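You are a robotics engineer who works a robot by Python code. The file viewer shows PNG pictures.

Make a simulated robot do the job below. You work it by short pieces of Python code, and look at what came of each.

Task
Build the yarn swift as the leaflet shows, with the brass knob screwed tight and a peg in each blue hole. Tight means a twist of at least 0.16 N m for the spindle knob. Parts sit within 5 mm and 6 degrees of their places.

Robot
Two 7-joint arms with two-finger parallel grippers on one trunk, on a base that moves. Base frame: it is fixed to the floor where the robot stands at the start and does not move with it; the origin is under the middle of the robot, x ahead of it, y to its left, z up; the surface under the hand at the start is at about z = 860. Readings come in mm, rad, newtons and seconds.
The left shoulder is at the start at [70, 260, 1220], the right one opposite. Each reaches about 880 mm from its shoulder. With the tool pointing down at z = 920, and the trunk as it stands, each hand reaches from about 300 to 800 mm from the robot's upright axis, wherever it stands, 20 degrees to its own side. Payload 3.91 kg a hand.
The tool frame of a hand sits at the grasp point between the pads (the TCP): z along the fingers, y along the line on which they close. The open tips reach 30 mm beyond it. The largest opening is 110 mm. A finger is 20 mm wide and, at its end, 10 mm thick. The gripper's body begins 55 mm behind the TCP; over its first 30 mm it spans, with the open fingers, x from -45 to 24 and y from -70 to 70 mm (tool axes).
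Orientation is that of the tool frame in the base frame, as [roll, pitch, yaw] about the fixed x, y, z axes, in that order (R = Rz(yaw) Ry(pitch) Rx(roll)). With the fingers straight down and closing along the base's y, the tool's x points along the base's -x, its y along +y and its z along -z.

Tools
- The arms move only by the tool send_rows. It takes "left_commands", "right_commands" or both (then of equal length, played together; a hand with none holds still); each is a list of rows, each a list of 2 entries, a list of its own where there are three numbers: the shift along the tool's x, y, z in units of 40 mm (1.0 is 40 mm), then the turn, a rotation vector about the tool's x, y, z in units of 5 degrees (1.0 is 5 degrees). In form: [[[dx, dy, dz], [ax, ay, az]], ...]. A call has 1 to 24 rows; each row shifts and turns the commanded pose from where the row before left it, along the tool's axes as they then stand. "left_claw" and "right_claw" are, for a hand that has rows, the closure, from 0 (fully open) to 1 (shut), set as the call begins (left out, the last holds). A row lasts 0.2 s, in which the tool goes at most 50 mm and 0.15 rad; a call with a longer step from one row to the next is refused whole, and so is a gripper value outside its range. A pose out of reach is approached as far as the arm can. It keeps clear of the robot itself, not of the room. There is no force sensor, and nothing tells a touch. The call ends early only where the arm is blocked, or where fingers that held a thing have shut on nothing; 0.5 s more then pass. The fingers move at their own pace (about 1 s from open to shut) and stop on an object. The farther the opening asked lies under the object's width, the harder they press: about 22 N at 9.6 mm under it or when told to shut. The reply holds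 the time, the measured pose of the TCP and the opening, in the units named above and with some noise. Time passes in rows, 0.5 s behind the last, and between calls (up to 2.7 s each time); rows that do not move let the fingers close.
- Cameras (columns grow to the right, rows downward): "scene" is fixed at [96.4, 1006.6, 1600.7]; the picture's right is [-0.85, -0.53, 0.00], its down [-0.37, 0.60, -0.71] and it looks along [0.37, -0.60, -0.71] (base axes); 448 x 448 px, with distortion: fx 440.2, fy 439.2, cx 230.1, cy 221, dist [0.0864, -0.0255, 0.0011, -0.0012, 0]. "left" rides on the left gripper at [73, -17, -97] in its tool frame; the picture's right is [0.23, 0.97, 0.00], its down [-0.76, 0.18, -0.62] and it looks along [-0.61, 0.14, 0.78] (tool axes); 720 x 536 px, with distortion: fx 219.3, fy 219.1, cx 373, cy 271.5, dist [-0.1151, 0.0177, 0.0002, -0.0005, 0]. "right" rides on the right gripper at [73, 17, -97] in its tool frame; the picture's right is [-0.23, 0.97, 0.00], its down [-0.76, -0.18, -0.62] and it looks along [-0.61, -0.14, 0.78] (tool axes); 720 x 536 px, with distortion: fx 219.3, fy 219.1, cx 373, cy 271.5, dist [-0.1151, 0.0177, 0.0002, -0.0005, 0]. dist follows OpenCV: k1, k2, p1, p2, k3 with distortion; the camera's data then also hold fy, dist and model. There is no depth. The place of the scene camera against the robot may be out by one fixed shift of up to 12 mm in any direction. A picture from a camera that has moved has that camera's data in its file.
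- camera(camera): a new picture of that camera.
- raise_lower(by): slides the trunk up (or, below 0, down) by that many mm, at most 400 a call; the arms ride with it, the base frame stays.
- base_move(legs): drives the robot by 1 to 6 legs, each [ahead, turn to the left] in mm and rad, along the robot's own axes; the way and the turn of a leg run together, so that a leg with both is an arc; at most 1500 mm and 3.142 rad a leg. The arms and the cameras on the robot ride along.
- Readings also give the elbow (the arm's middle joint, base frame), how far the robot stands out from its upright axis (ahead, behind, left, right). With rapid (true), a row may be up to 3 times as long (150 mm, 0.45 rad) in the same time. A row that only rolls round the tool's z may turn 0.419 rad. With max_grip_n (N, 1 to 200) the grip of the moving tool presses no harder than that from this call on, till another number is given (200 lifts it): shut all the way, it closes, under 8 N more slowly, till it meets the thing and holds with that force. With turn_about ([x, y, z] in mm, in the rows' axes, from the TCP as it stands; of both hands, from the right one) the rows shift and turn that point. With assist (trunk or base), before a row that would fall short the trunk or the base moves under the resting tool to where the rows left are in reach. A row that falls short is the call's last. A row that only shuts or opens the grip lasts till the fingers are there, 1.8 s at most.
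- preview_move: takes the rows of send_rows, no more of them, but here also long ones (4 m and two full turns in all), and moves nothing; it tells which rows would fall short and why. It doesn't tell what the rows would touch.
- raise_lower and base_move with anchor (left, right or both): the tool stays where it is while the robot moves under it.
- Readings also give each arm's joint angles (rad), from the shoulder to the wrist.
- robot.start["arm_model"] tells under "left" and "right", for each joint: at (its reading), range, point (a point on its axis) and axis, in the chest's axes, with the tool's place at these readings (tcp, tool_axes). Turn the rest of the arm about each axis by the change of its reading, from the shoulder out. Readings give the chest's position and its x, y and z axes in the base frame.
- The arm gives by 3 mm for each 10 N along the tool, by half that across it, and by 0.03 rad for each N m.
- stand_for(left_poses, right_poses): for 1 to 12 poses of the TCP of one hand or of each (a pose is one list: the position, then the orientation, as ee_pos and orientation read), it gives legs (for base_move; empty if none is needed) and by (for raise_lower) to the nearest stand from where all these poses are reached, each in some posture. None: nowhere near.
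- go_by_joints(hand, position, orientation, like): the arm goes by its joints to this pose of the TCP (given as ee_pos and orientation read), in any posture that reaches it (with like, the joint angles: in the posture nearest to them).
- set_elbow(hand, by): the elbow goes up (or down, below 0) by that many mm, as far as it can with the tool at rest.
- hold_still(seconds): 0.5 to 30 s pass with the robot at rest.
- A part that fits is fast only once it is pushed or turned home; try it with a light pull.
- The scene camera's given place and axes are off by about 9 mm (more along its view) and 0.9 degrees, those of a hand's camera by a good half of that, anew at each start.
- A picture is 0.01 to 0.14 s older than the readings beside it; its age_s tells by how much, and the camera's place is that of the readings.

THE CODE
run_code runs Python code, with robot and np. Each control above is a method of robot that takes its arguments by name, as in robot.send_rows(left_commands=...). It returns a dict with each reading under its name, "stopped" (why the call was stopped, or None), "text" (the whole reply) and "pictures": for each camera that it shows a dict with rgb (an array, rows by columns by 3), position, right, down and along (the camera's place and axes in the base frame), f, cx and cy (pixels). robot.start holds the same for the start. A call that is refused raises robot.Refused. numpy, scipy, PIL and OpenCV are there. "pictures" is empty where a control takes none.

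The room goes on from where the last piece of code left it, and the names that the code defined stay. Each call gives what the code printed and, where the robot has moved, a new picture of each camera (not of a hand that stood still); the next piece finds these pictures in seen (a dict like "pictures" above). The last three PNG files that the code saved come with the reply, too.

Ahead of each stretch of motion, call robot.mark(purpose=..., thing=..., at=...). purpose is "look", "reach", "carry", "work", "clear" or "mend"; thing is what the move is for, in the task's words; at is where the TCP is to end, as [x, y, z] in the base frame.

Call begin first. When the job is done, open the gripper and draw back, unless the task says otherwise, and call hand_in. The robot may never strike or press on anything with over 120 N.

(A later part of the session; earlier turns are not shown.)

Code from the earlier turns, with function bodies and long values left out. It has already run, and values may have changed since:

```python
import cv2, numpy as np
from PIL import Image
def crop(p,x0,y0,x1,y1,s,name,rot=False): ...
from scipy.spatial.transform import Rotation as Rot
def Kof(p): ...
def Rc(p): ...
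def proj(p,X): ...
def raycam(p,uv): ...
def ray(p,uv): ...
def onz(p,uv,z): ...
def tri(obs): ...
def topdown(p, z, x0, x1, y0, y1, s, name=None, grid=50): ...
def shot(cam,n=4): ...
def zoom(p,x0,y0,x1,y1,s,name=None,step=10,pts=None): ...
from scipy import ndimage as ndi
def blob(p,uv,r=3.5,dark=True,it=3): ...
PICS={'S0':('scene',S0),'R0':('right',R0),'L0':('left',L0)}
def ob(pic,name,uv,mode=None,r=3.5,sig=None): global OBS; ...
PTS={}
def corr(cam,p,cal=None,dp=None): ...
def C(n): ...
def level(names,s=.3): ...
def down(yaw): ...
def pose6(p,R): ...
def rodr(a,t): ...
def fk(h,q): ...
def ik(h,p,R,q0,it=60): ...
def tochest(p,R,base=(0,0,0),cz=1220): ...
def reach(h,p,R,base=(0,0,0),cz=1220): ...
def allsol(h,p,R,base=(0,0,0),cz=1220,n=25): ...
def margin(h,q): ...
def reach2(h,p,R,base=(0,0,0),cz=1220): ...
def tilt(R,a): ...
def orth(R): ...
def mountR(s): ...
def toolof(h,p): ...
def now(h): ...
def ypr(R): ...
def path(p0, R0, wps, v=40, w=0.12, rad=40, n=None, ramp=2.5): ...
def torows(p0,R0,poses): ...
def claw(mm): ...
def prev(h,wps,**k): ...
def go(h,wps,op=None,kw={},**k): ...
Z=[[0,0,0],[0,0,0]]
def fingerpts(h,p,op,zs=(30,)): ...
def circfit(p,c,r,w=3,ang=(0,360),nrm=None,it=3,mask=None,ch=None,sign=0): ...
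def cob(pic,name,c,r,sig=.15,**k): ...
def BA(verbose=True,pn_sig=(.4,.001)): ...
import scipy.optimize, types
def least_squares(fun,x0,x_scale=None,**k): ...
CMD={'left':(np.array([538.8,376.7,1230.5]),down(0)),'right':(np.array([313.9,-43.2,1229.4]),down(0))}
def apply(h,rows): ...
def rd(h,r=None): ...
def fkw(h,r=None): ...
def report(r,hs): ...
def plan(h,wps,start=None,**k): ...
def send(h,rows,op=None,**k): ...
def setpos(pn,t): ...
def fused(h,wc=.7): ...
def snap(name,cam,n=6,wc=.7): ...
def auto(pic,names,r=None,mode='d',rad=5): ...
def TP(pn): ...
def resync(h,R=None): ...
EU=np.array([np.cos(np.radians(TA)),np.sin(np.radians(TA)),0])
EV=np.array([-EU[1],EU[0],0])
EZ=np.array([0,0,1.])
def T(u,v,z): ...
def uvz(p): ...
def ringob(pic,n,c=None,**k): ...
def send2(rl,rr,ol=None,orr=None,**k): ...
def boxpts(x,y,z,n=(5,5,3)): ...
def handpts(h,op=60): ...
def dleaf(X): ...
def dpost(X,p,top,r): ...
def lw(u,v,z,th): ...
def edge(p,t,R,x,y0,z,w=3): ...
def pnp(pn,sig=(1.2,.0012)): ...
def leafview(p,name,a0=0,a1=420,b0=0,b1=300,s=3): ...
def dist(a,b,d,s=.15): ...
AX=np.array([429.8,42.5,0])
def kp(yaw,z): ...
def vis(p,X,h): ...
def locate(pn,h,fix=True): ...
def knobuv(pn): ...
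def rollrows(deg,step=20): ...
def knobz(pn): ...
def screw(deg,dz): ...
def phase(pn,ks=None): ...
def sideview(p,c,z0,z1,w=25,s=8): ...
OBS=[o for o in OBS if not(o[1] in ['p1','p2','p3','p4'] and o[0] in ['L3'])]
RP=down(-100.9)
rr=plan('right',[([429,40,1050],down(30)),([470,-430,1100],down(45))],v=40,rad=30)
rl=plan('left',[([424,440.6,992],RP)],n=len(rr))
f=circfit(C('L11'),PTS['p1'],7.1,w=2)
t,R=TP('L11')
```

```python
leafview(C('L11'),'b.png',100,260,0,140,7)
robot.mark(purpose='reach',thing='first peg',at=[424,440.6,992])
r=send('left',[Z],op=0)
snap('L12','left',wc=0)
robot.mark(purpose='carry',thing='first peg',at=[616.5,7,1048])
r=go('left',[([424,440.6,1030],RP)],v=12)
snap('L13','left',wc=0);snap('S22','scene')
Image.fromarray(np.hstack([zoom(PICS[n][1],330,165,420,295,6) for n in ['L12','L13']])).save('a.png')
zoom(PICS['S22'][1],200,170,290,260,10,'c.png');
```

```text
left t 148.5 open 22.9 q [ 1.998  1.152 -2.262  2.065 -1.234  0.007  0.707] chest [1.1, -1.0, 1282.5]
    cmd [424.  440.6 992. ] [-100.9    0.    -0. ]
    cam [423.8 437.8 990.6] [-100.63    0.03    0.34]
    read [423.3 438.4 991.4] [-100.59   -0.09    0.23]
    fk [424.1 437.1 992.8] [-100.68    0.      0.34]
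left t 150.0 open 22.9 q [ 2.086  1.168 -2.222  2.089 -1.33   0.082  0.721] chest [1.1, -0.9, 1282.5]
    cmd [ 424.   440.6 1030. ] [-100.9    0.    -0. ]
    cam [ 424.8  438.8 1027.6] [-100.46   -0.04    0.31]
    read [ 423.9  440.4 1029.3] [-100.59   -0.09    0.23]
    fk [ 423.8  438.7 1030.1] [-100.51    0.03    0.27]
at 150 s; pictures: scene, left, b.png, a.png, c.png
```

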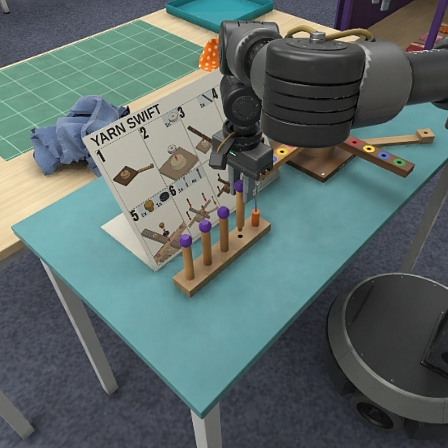

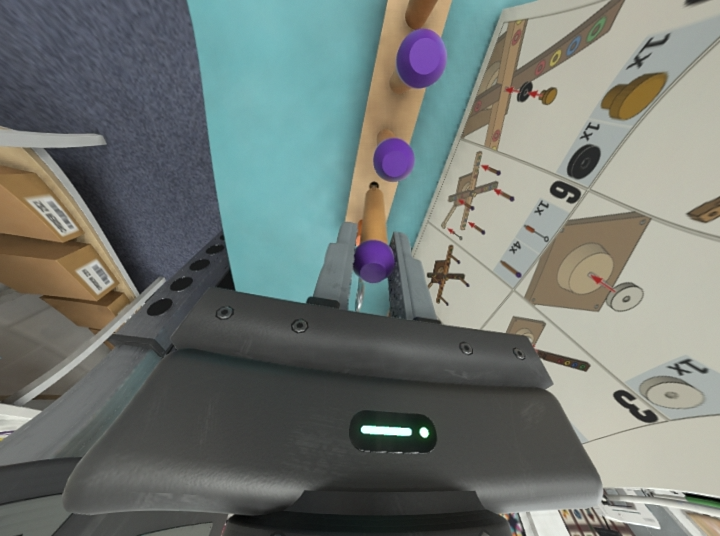

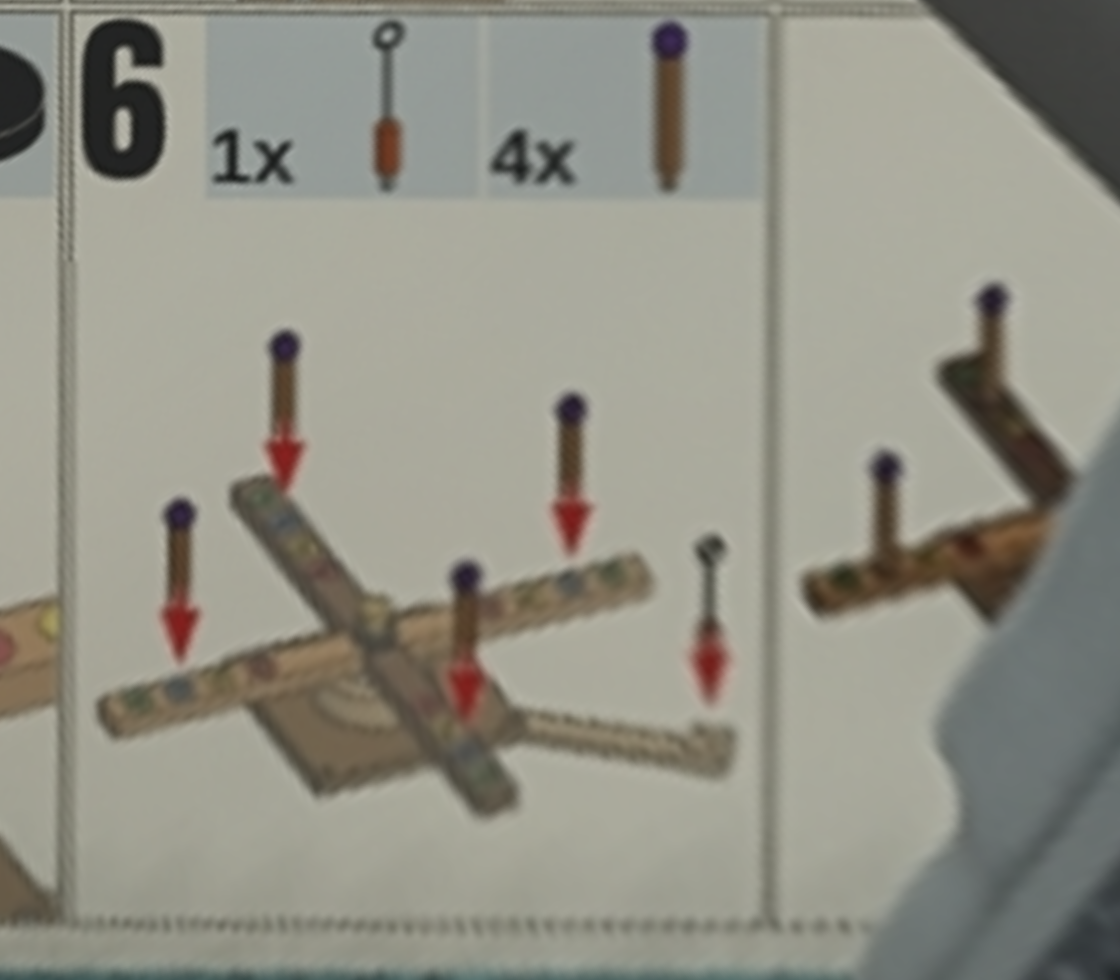

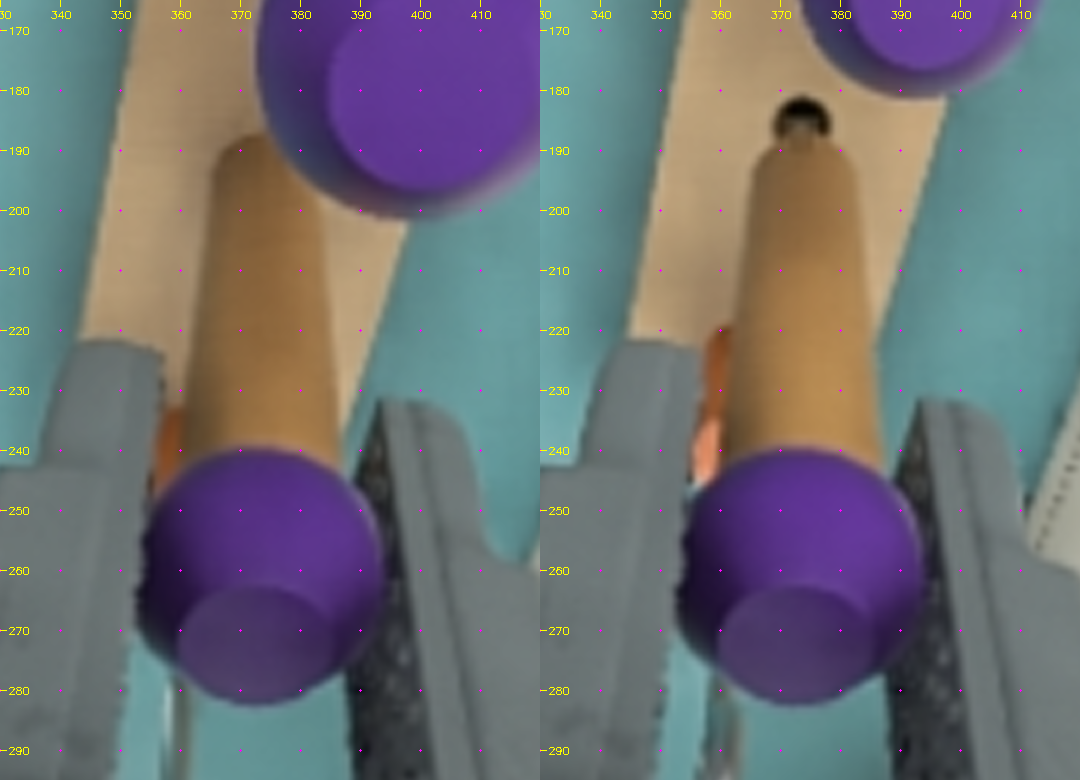

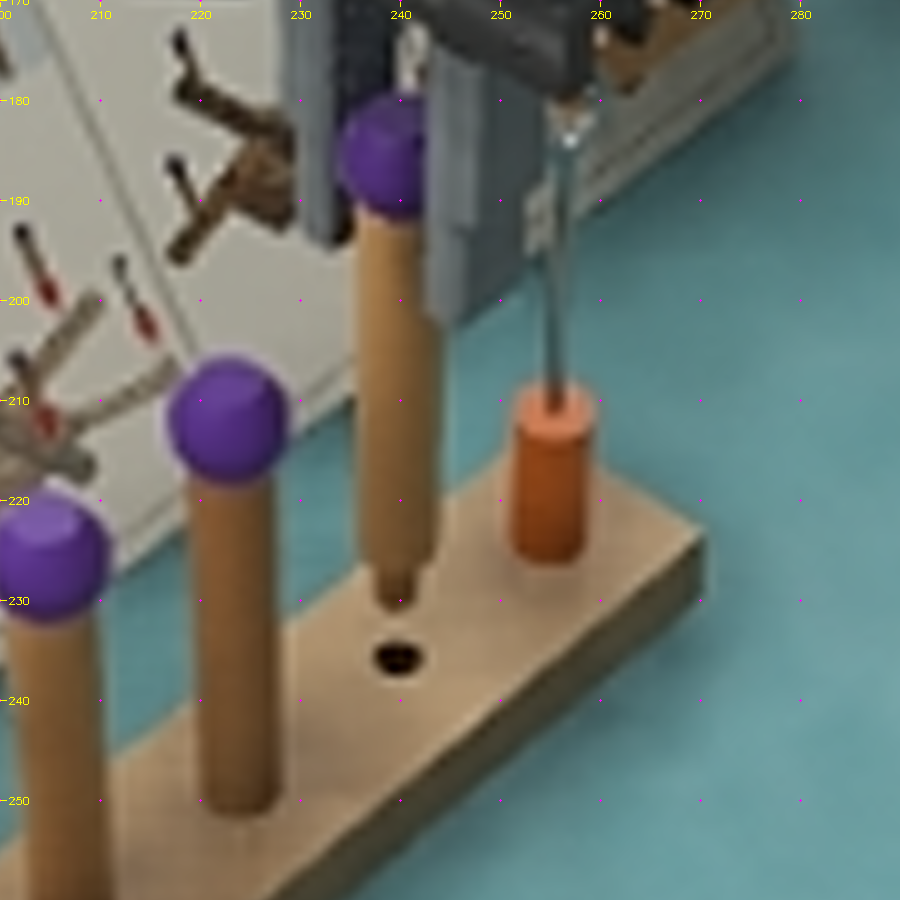

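```python
def pegpts(): return boxpts((-9,9),(-9,9),(0,128),(2,2,10))
def check(h,wps,posts,held=None,op=24,**k):
    body=handpts(h,op) if held is None else np.r_[handpts(h,op),held]
    ps=path(*CMD[h],wps,**k);ps2=[]
    for a,b in zip([CMD[h]]+ps[:-1],ps): ps2+=[((a[0]+b[0])/2,b[1]),b]
    print('leaflet',[round(dleaf(p+body@R.T)) for p,R in ps])
    for n,(c,top,rr) in posts.items(): print(n,min(round(dpost(p+body@R.T,c,top,rr)) for p,R in ps2),end='; ')
    print()
    return prev(h,wps,**k)
POST={'p2':(PTS['p2'],1003,12),'p3':(PTS['p3'],1003,12),'p4':(PTS['p4'],1003,12),'guide':(PTS['gtop'],1020,12),'knob':(AX,972,15)}
hp=np.array([2.3,.3,0])
rows=check('left',[(T(-38,385,1090),RP),(T(-28,280,1108),RP),(T(5,120,1108),RP),(T(120,35,1102),RP),(T(190,.5,1078)-RP@hp,RP)],POST,pegpts(),v=36,rad=30)
r=send('left',rows)
t,R=locate('L14','left')
zoom(PICS['L14'][1],330,150,420,295,7,'a.png',pts=proj(C('L14'),PTS['DBf']));
```

```text
leaflet [75, 73, 71, 70, 70, 70, 67, 62, 56, 50, 43, 42, 55, 70, 75, 61, 56, 56, 57]
p2 30; p3 80; p4 119; guide 25; knob 72; 
19 rows: every row is in reach
left t 154.3 open 22.9 q [ 1.908 -0.145 -2.166  1.033 -1.173  0.607  1.052] chest [1.2, -1.0, 1282.1]
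    cmd [ 615.7    4.7 1078. ] [-100.9   -0.    -0. ]
    cam [ 617.6    2.  1075. ] [-100.54    0.06    0.43]
    read [ 616.5    3.1 1077.2] [-100.59   -0.09    0.23]
    fk [ 617.8    1.4 1078.2] [-100.62   -0.02    0.25]
{'DRf': [1.0, 0.5], 'DRn': [0.8, 0.0], 'DYf': [0.9, 0.6], 'DYn': [0.6, -0.1], 'DBf': [0.9, 0.5], 'DGf': [0.9, 0.9], 'LRr': [0.9, 0.5], 'LYr': [1.0, 0.8], 'sNW': [0.9, 0.5], 'sSE': [1.5, 0.9], 'sSW': [0.9, 0.4]}
pnp L14 [ 616.35    1.73 1077.13] [-100.61    0.03    0.41] res 1.1
at 154 s; pictures: scene, left, a.png
```

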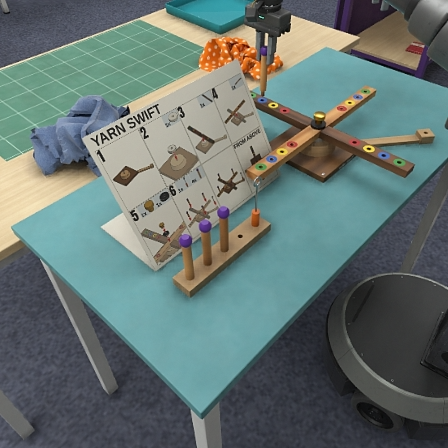

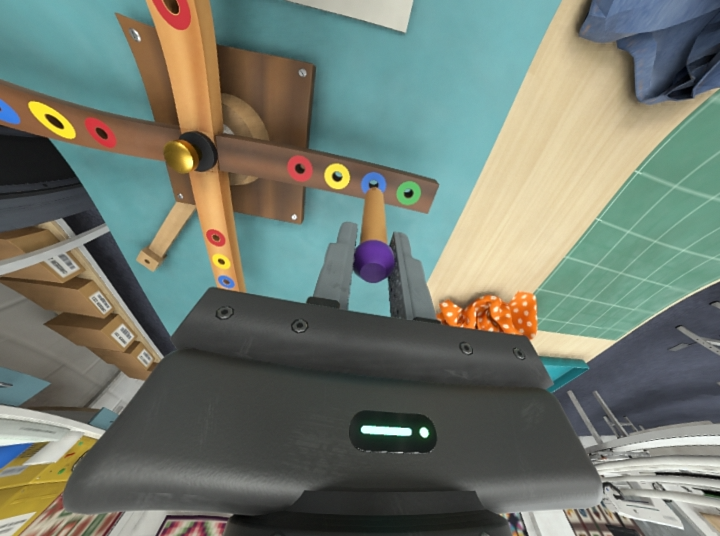

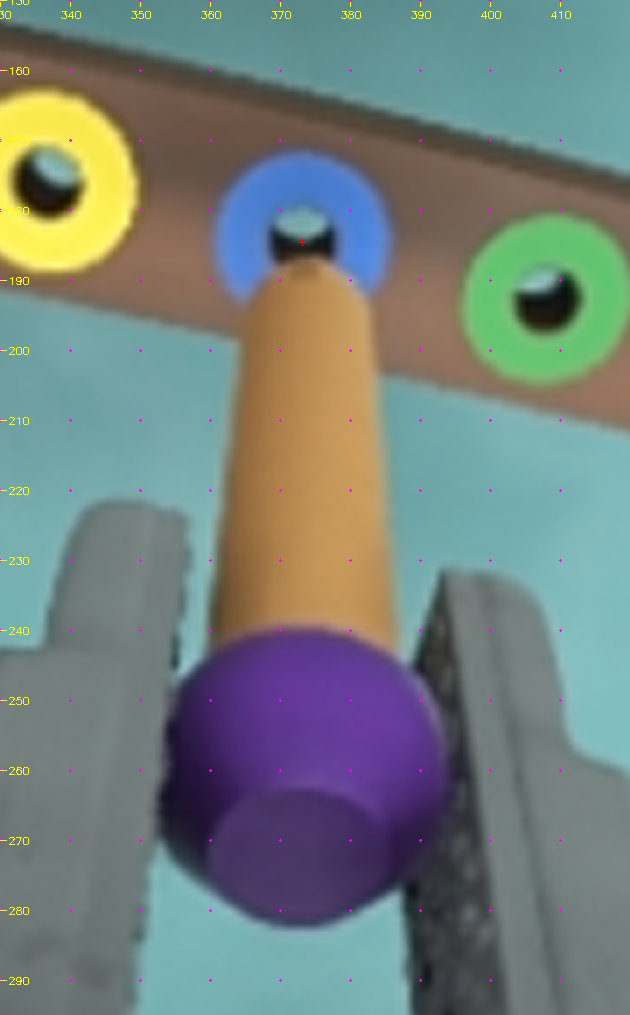

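```python
def footfit(pn,zs,c0=(2.3,.3),rr=9):
    p=C(pn);t,R=TP(pn);im=p['rgb'].astype(float);c=np.array(c0,float)
    for it in range(3):
        E=[]
        for a in np.radians(np.arange(-90,66,6)):
            d=np.array([np.cos(a),np.sin(a)]);s=np.linspace(-2.5,2.5,41);Q=c+np.outer(rr+s,d);uv=proj(p,t+np.c_[Q,np.full(41,zs)]@R.T)
            pr=np.stack([ndi.map_coordinates(im[...,j],[uv[:,1],uv[:,0]],order=1) for j in range(3)],1)
            g=np.linalg.norm(ndi.gaussian_filter1d(pr,4,axis=0,order=1,mode='nearest'),axis=1);E.append(Q[np.argmax(g)])
        E=np.array(E);f=scipy.optimize.least_squares(lambda x:np.linalg.norm(E-x,axis=1)-rr,c,loss='cauchy',f_scale=.3);c=f.x
    print(pn,'foot',c.round(2),'rms',np.median(abs(f.fun)).round(2),'world',(t+R@[c[0],c[1],zs]).round(2));return np.r_[c,zs]
def topfit(pn,z):
    t,R=TP(pn);y=ypr(R)[0];f=circfit(C(pn),t+R@[2,.3,z],7,w=2.5,ang=[(y-30,y+55),(y+130,y+255)]);e=R.T@(f['c']-t);print(pn,'top',e.round(2),round(f['r'],2));return e
for pn in ['L10','L11','L12','L13']:
    for n in ['p2','p3']:
        f=circfit(C(pn),PTS[n],7,w=2);ob(pn,n,f['uv'],sig=.3)
    pnp(pn)
f=circfit(C('L13'),T(-81,390,883),5.3,w=1.5,ang=(-20,170));print('rack hole',f['c'],f['r'])
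for pn in ['L12','L13','L14']: ft=footfit(pn,108.5);tp=topfit(pn,-11.3)
snap('S23','scene');t,R=TP('L14')
print(PTS['DBf']);zoom(PICS['S23'][1],240,60,300,120,14,'a.png',pts=proj(C('S23'),[PTS['DBf'],t+R@ft,t+R@(ft+[0,0,17])]));
```

```text
pnp L10 [ 424.29  442.95 1065.55] [-101.06    0.2     0.15] res 0.0
pnp L11 [423.18 439.12 992.33] [-101.06    0.25    0.18] res 1.0
pnp L12 [422.73 438.58 992.1 ] [-100.65    0.04    0.34] res 0.8
pnp L13 [ 423.1   439.74 1029.38] [-100.47   -0.03    0.32] res 0.8
rack hole [424.0747614  441.03128543 883.        ] 5.277397889518349
L12 foot [2.   0.61] rms 0.31 world [423.75 441.08 883.61]
L12 top [  2.72   0.1  -11.3 ] 6.92
L13 foot [1.84 0.81] rms 0.19 world [424.4  441.98 920.89]
L13 top [  2.73   0.11 -11.3 ] 6.92
L14 foot [2.11 0.77] rms 0.24 world [617.58   4.43 968.65]
L14 top [  2.77   0.08 -11.29] 6.89
[616.50841987   6.94848067 938.03558258]
at 154 s; pictures: a.png
```

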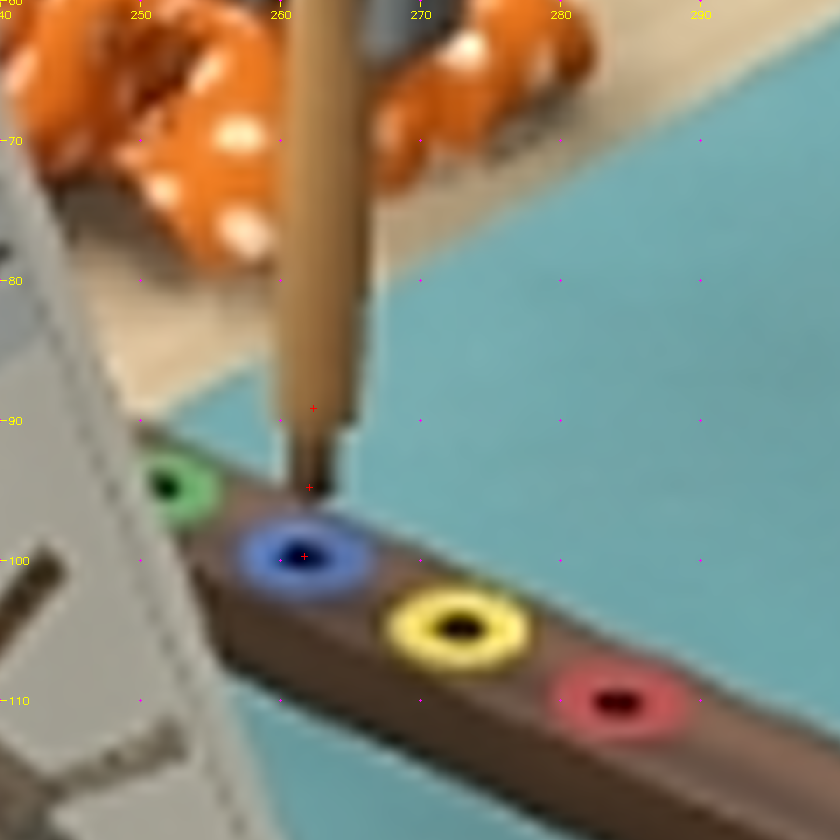

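```python
def rel(h,ds,**k):
    p,R=CMD[h];return go(h,[(p+np.array(d,float),R) for d in ds],**k)
r=rel('left',[(-1.2,2.5,-5),(-1.2,2.5,-22)],v=7,rad=2)
t,R=locate('L15','left');ft=footfit('L15',108.5);tp=topfit('L15',-11.3)
snap('S24','scene')
zoom(PICS['S24'][1],240,60,300,120,14,'a.png');zoom(PICS['L15'][1],330,150,420,295,7,'b.png');
```

```text
left t 155.8 open 22.9 q [ 1.871 -0.129 -2.161  1.058 -1.155  0.557  1.068] chest [1.2, -1.1, 1282.0]
    cmd [ 614.5    7.2 1056. ] [-100.9    0.    -0. ]
    cam [ 616.6    6.  1053.1] [-100.49   -0.02    0.28]
    read [ 615.7    6.3 1054.8] [-100.59   -0.09    0.23]
    fk [ 616.1    5.2 1055.9] [-100.6    -0.03    0.39]
{'DRf': [1.0, 0.5], 'DRn': [0.9, -0.3], 'DYf': [0.9, 0.8], 'DBf': [0.8, 0.8], 'LRr': [0.9, 0.2], 'LYr': [1.0, 0.3], 'sNW': [1.1, 0.2], 'sSE': [1.0, 0.1], 'sSW': [0.5, -0.2]}
pnp L15 [ 615.08    5.33 1055.19] [-100.61   -0.07    0.31] res 1.8
L15 foot [2.03 0.85] rms 0.06 world [616.53   7.72 946.71]
L15 top [  2.77   0.08 -11.3 ] 6.91
at 156 s; pictures: scene, left, a.png, b.png
```

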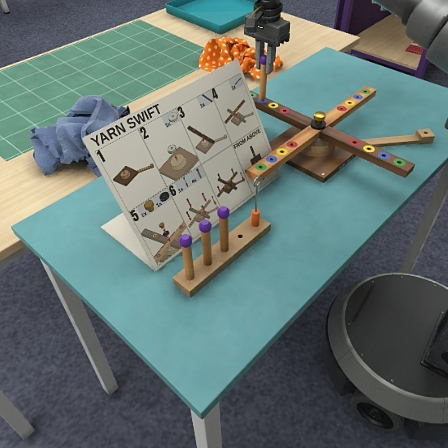

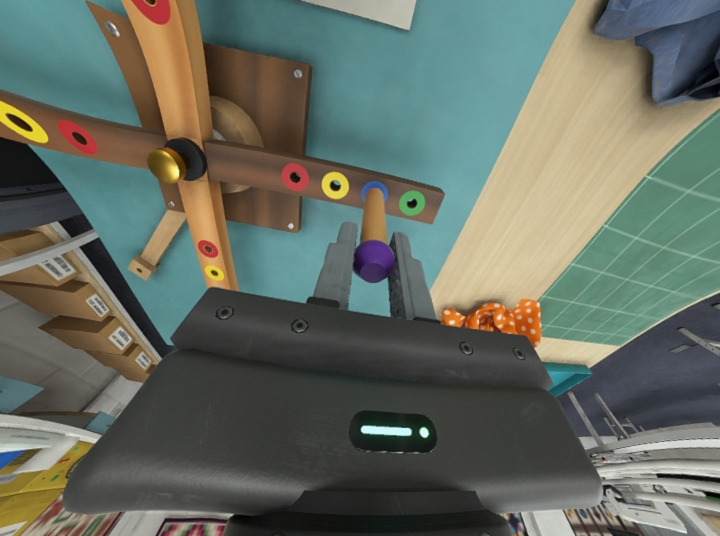

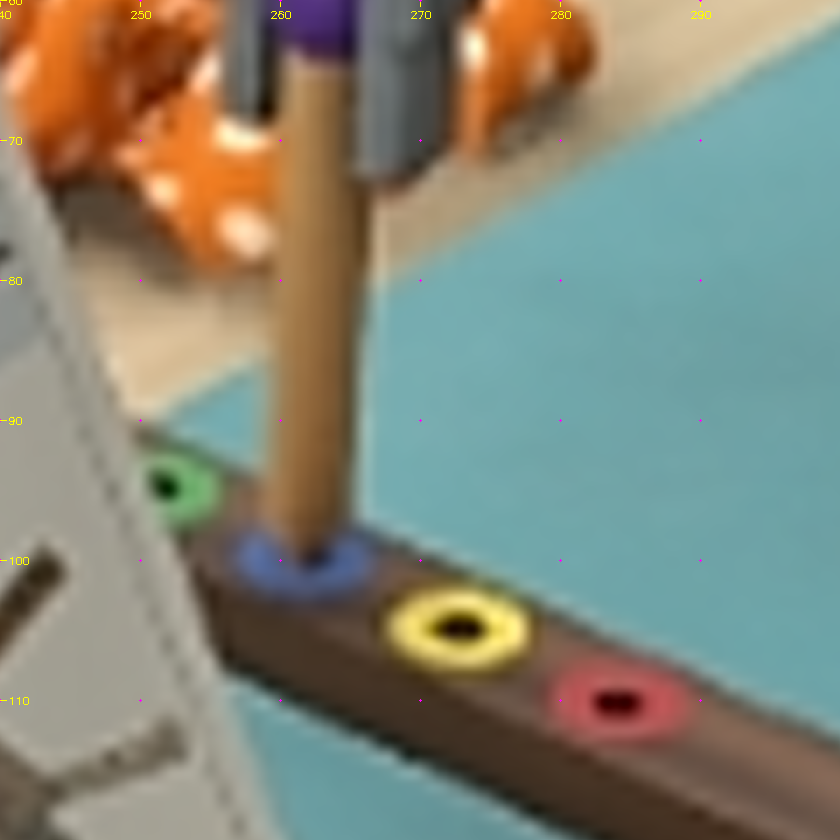

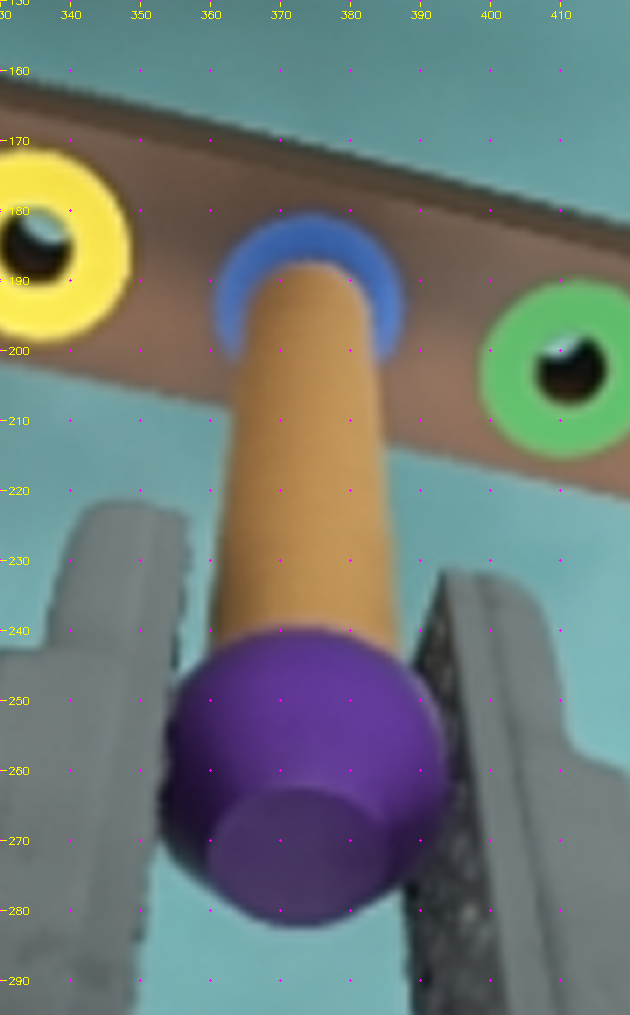

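```python
robot.mark(purpose='work',thing='first peg',at=[615,5,1046.5])
r=rel('left',[(0,-.4,-14.5)],v=4)
SKIP=['DBf']
t,R=locate('L16','left');ft=footfit('L16',108.5);tp=topfit('L16',-11.3)
snap('S25','scene')
zoom(PICS['S25'][1],240,60,300,120,14,'a.png');zoom(PICS['L16'][1],330,150,420,295,7,'b.png');
```

```text
left t 157.4 open 22.9 q [ 1.845 -0.133 -2.164  1.051 -1.145  0.538  1.07 ] chest [1.1, -1.4, 1282.1]
    cmd [ 614.5    6.8 1041.5] [-100.9    0.    -0. ]
    cam [ 616.     4.4 1039.4] [-100.61    0.05    0.35]
    read [ 615.6    5.4 1041. ] [-100.59    0.03    0.4 ]
    fk [ 615.6    3.5 1042.2] [-100.65    0.02    0.42]
{'DRf': [2.0, 1.0], 'DYf': [1.5, 1.6], 'sNW': [0.9, 0.0], 'sSE': [0.6, 0.3]}
pnp L16 [ 614.03    3.76 1042.13] [-100.67   -0.01    0.37] res 2.5
L16 foot [1.94 1.15] rms 0.01 world [615.66   6.13 933.65]
L16 top [  2.75   0.08 -11.3 ] 6.92
at 157 s; pictures: scene, left, a.png, b.png
```

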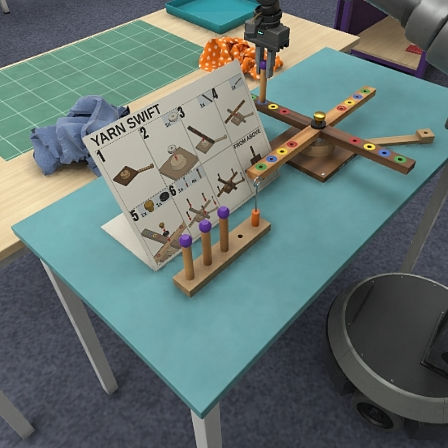

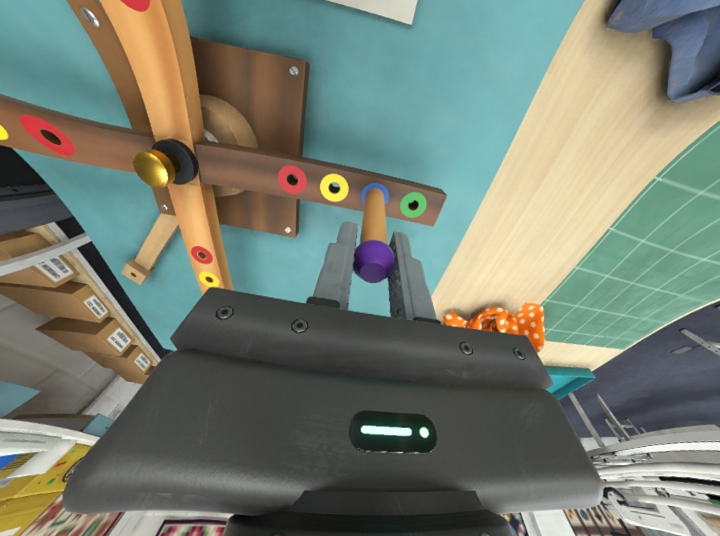

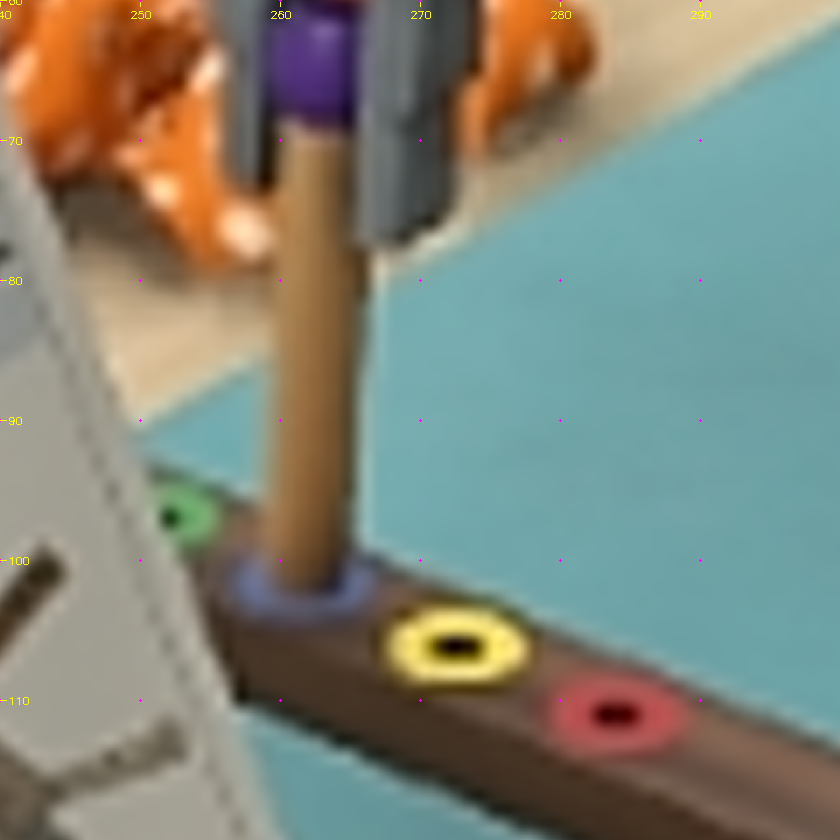

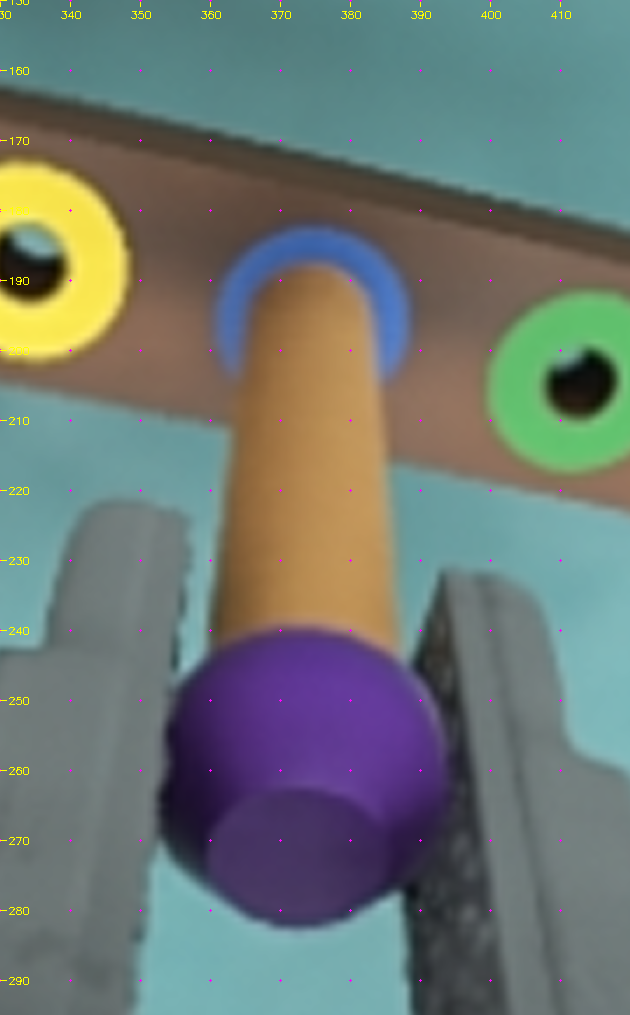

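```python
def gap(pn,ft,names,dirn):
    # height of the peg's shoulder over the arm, from the blue ring's centre and its neighbours
    p=C(pn);t,R=TP(pn);y=ypr(R)[0];F=t+R@ft
    fb=circfit(p,F-[0,0,2],13.4,w=2.5,ang=[(y+85,y+300)],ch=(1,0,-1));d=ray(p,fb['uv']);o=p['position'];ax=R[:,2]
    s=np.linalg.lstsq(np.c_[d,-ax],F-o,rcond=None)[0]
    fy=circfit(p,fb['c']-40*dirn,13.4,w=3);fg=circfit(p,fb['c']+40*dirn,13.4,w=3);L=np.linalg.norm(fy['c']-fg['c']);z=o[2]-(o[2]-fb['c'][2])*80/L
    print(pn,'gap by ring centre %.2f, by spacing %.2f, arm z %.2f'%(s[1],F[2]-z,z),fb['uv'].round(2),round(fb['rms'],2))
gap('L15',footfit('L15',108.5),0,EU);gap('L16',ft,0,EU)
for n in ['DGn','DBn','DYf','DGf','LGl','LGr']:
    o=[]
    for pn in ['S23','S24','S25']:
        p=C(pn);uv=proj(p,PTS[n]+[0,0,(6 if n[2]=='n' else -6 if n[2]=='f' else 0)*(pn=='S25')])[0];uv=blob(p,uv,2.8);d=ray(p,uv);s=np.linalg.lstsq(np.c_[d,-EZ],PTS[n]-p['position'],rcond=None)[0];o.append(round(s[1],1))
    print(n,o)
Image.fromarray(np.hstack([zoom(PICS[n][1],285,100,355,170,9) for n in ['S24','S25']])).save('a.png')
Image.fromarray(np.hstack([zoom(PICS[n][1],125,115,255,215,5) for n in ['L15','L16']])).save('b.png')
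```

```text
L15 foot [2.03 0.85] rms 0.06 world [616.53   7.72 946.71]
L15 gap by ring centre 6.71, by spacing 8.77, arm z 937.94 [374.04 194.16] 0.03
L16 gap by ring centre 0.94, by spacing 1.76, arm z 931.89 [374.58 196.28] 0.04
DGn [np.float64(0.3), np.float64(0.4), np.float64(9.0)]
DBn [np.float64(0.2), np.float64(0.3), np.float64(7.6)]
DYf [np.float64(-0.1), np.float64(-0.2), np.float64(-10.0)]
DGf [np.float64(0.0), np.float64(0.0), np.float64(-9.2)]
LGl [np.float64(-0.4), np.float64(-0.4), np.float64(0.0)]
LGr [np.float64(-0.1), np.float64(-0.1), np.float64(0.8)]
at 157 s; pictures: a.png, b.png
```

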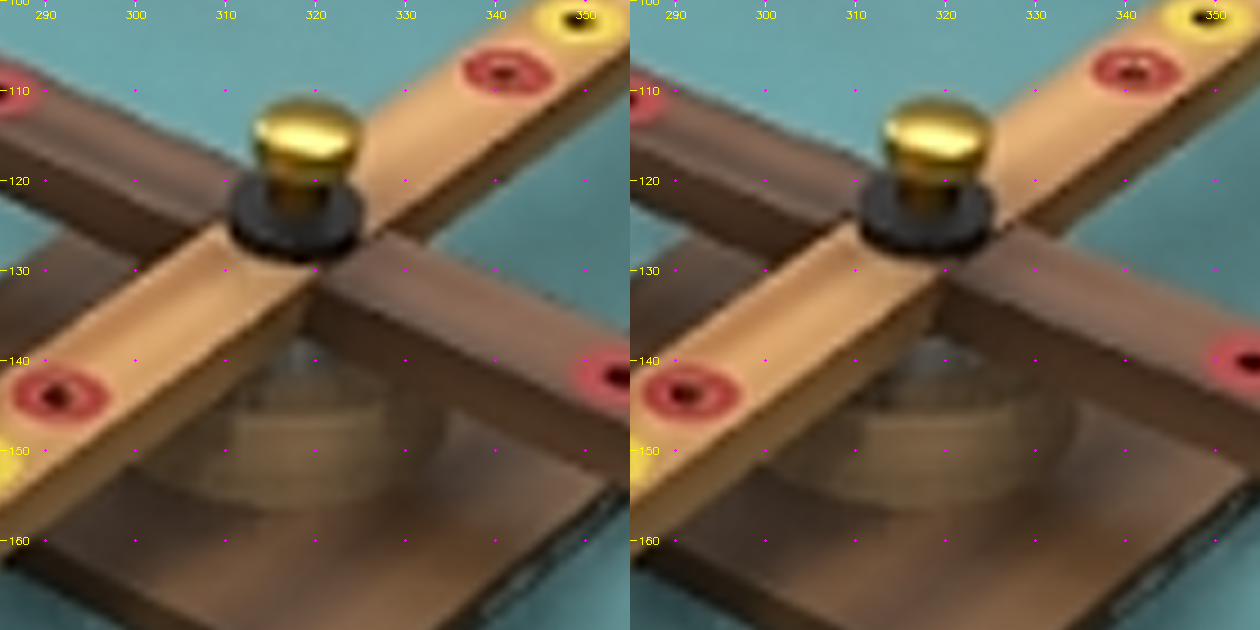

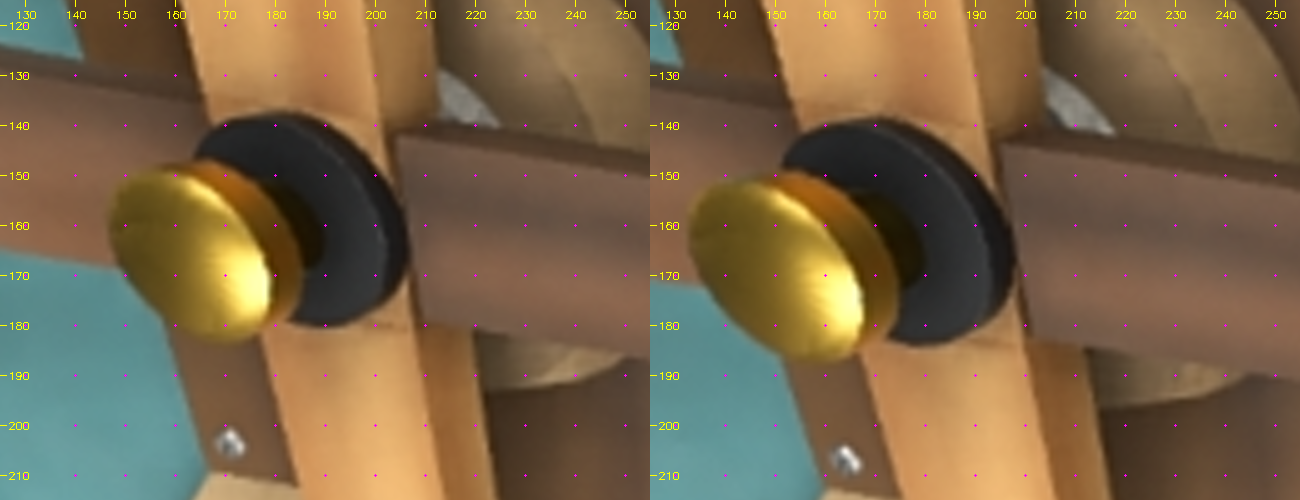

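```python
def lean(h,ft,dirn,deg,dz,**k):
    p,R=CMD[h];F=p+R@ft;Q=Rot.from_rotvec(np.cross(EZ,dirn)*np.radians(deg)).as_matrix();R2=Q@R
    return go(h,[(F+[0,0,dz]-R2@ft,R2)],**k)
def tiltS(pn,n):
    p=C(pn);best=None
    uv=proj(p,PTS[n])[0]
    g=p['rgb'].astype(float).max(2);c=[(ndi.map_coordinates(ndi.gaussian_filter(g,.8),proj(p,PTS[n]+[0,0,dz])[:,::-1].T,order=1)[0]-ndi.map_coordinates(ndi.gaussian_filter(g,2),proj(p,PTS[n]+[0,0,dz])[:,::-1].T,order=1)[0],dz) for dz in np.arange(-14,18,1.)]
    dz=min(c)[1];uv=blob(p,proj(p,PTS[n]+[0,0,dz])[0],2.8);d=ray(p,uv);s=np.linalg.lstsq(np.c_[d,-EZ],PTS[n]-p['position'],rcond=None)[0];print(n,'dz',round(s[1],1))
r=lean('left',ft,EU,2,-5,n=4)
snap('L17','left',wc=0);snap('S26','scene');ft=footfit('L17',108.5);tp=topfit('L17',-11.3);gap('L17',ft,0,EU);tiltS('S26','DBn')
zoom(PICS['S26'][1],240,60,300,120,14,'a.png');
```

```text
left t 158.4 open 22.9 q [ 1.829 -0.161 -2.197  0.976 -1.152  0.602  1.026] chest [0.7, -1.3, 1282.1]
    cmd [ 618.3    6.  1036.5] [-100.9    2.    -0. ]
    cam [ 619.5    4.3 1036.7] [-100.51    1.72    0.04]
    read [ 618.5    4.4 1038.6] [-100.58    1.7     0.11]
    fk [ 618.8    3.4 1038.7] [-100.68    1.72    0.05]
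L17 foot [2.04 1.42] rms 0.01 world [617.51   6.33 929.58]
L17 top [  2.65   0.02 -11.29] 6.91
L17 gap by ring centre 0.96, by spacing 1.62, arm z 927.97 [374.77 196.24] 0.09
DBn dz 12.0
at 158 s; pictures: scene, left, a.png
```

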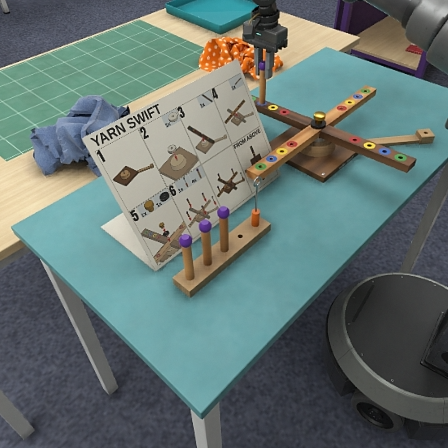

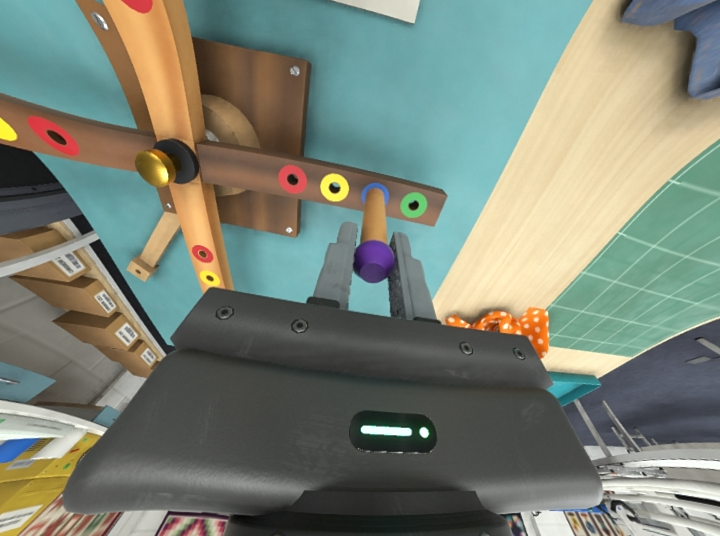

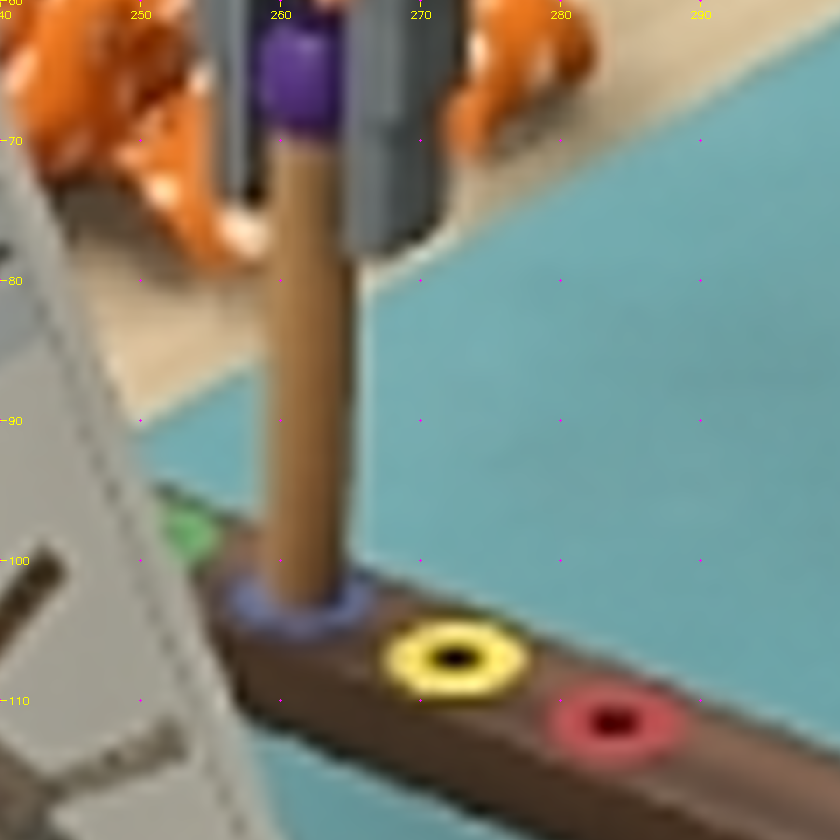

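```python
r=lean('left',ft,EU,-3,18,n=6)
snap('L18','left',wc=0);snap('S27','scene');ft=footfit('L18',108.5);tp=topfit('L18',-11.3);gap('L18',ft,0,EU);tiltS('S27','DBn')
zoom(PICS['S27'][1],240,60,300,120,14,'a.png');
```

```text
left t 160.0 open 22.9 q [ 1.868 -0.113 -2.136  1.087 -1.157  0.522  1.082] chest [1.3, -1.1, 1282.1]
    cmd [ 612.7    7.1 1054.4] [-100.9   -1.    -0. ]
    cam [ 614.     5.6 1052.2] [-100.63   -0.76    0.24]
    read [ 612.7    4.6 1054.9] [-100.59   -0.72    0.23]
    fk [ 614.1    4.6 1055. ] [-100.58   -0.68    0.14]
L18 foot [2.15 1.13] rms 0.01 world [616.66   6.98 945.7 ]
L18 top [  2.62   0.05 -11.3 ] 6.92
L18 gap by ring centre 6.04, by spacing 7.31, arm z 938.39 [374.41 194.32] 0.02
DBn dz -0.1
at 160 s; pictures: scene, left, a.png
```

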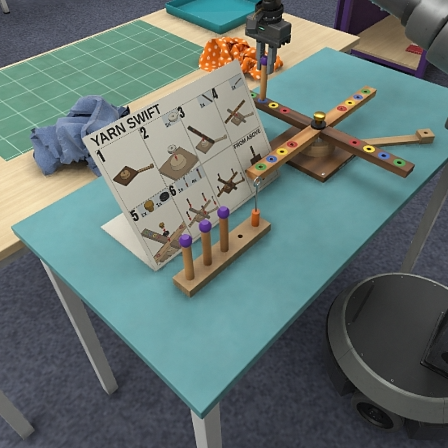

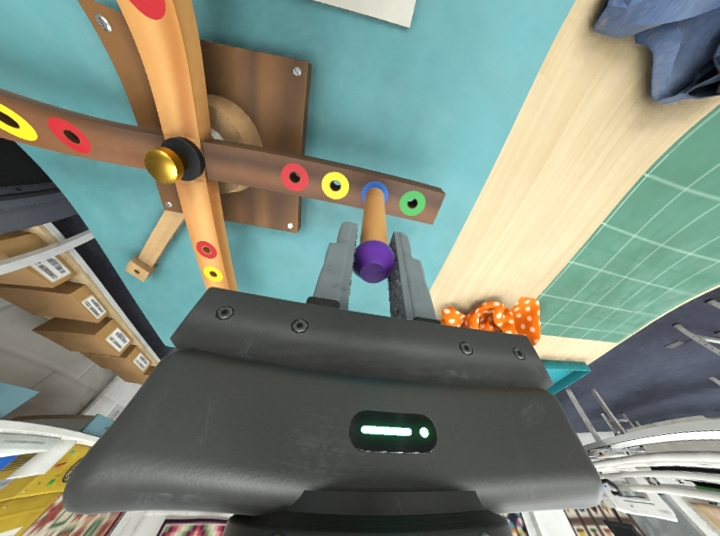

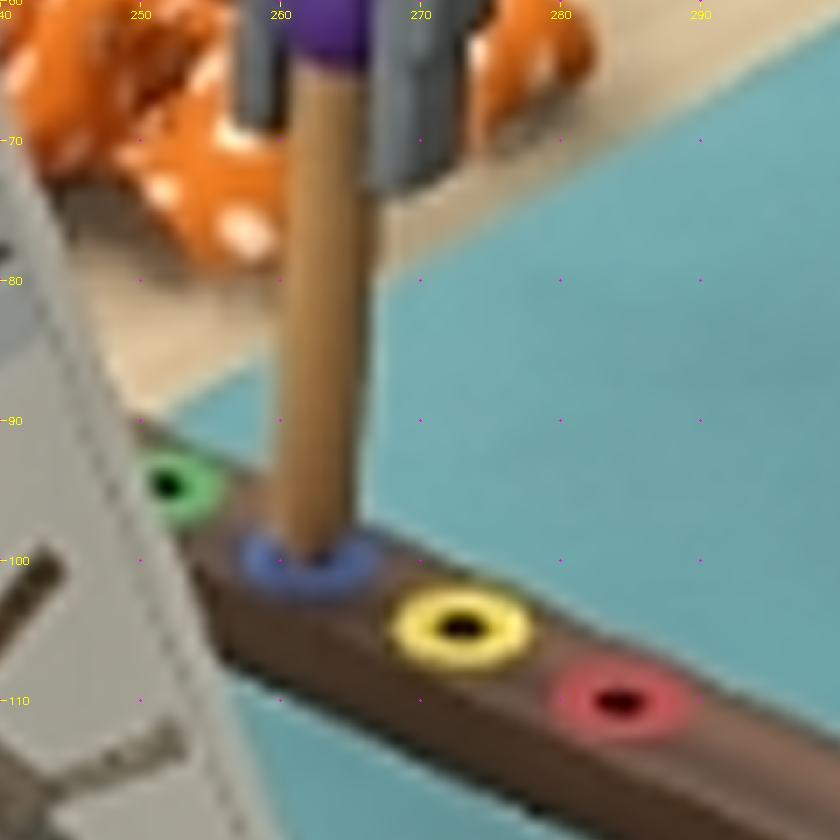

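```python
def edgeW(p,c,d,w=2.5):
    s=np.linspace(-w,w,101);uv=proj(p,c+np.outer(s,d));pr=np.stack([ndi.map_coordinates(p['rgb'][...,j].astype(float),[uv[:,1],uv[:,0]],order=3) for j in range(3)],1)
    g=np.linalg.norm(ndi.gaussian_filter1d(pr,8,axis=0,order=1,mode='nearest'),axis=1);return s[np.argmax(g)],g.max()
for pn in ['L10','L13','L12','L11']:
    p=C(pn);out=[]
    for u in [-106,-56]:
        e=np.array([[v,*edgeW(p,T(u,v,883),EU)] for v in np.arange(345,560,3.)]);e=e[(e[:,2]>.5*np.median(e[:,2]))&(abs(e[:,1])<2.4)]
        f=scipy.optimize.least_squares(lambda x:x[0]+x[1]*(e[:,0]-450)-e[:,1],[0,0],loss='cauchy',f_scale=.15);out.append(u+f.x[0])
    w=out[1]-out[0];zc=p['position'][2];print(pn,np.round(out,2),round(w,2),'rack z if 50 wide',round(zc-(zc-883)*50/w,2),TP(pn)[0][2].round(2))
for pn,z in [('L14',938),('L15',938),('L18',938),('L16',931.9),('L17',928)]:
    p=C(pn);out=[]
    for v in [-17.5,18.5]:
        e=np.array([[u,*edgeW(p,T(u,v,z+(z-938)*(u-190)/190),EV)] for u in np.r_[np.arange(130,172,2.),np.arange(208,250,2.)]]);out.append(v+np.median(e[:,1]))
    print(pn,np.round(out,2),round(out[1]-out[0],2))
for pn in ['L10','L11','L12','L13']:
    a=[onz(C(pn),[o[2] for o in OBS if o[1]==n and o[0]==pn][0],1002.8) for n in ['p2','p3']];print(pn,np.linalg.norm(a[0]-a[1]))
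A=sideview(C('S21'),T(-81,390.3,0),870,910,20,12);B=sideview(C('S25'),T(191,.5,0),931-13,931+27,20,12);Cc=sideview(C('S26'),T(191,.5,0),927.5-13,927.5+27,20,12)
Image.fromarray(np.hstack([A,B,Cc])).save('a.png')
```

```text
L10 [-106.25  -56.14] 50.11 rack z if 50 wide 883.62 1065.55
L13 [-106.11  -56.07] 50.05 rack z if 50 wide 883.23 1029.38
L12 [-106.33  -56.34] 49.99 rack z if 50 wide 882.94 992.1
L11 [-106.37  -56.39] 49.97 rack z if 50 wide 882.88 992.33
L14 [-17.1   18.75] 35.85
L15 [-17.08  18.9 ] 35.97
L18 [-17.65  18.4 ] 36.05
L16 [-18.5  17.6] 36.1
L17 [-17.98  18.2 ] 36.17
L10 50.114915695683244
L11 50.1087702455598
L12 50.10508137667344
L13 50.09043528293749
at 160 s; pictures: a.png
```

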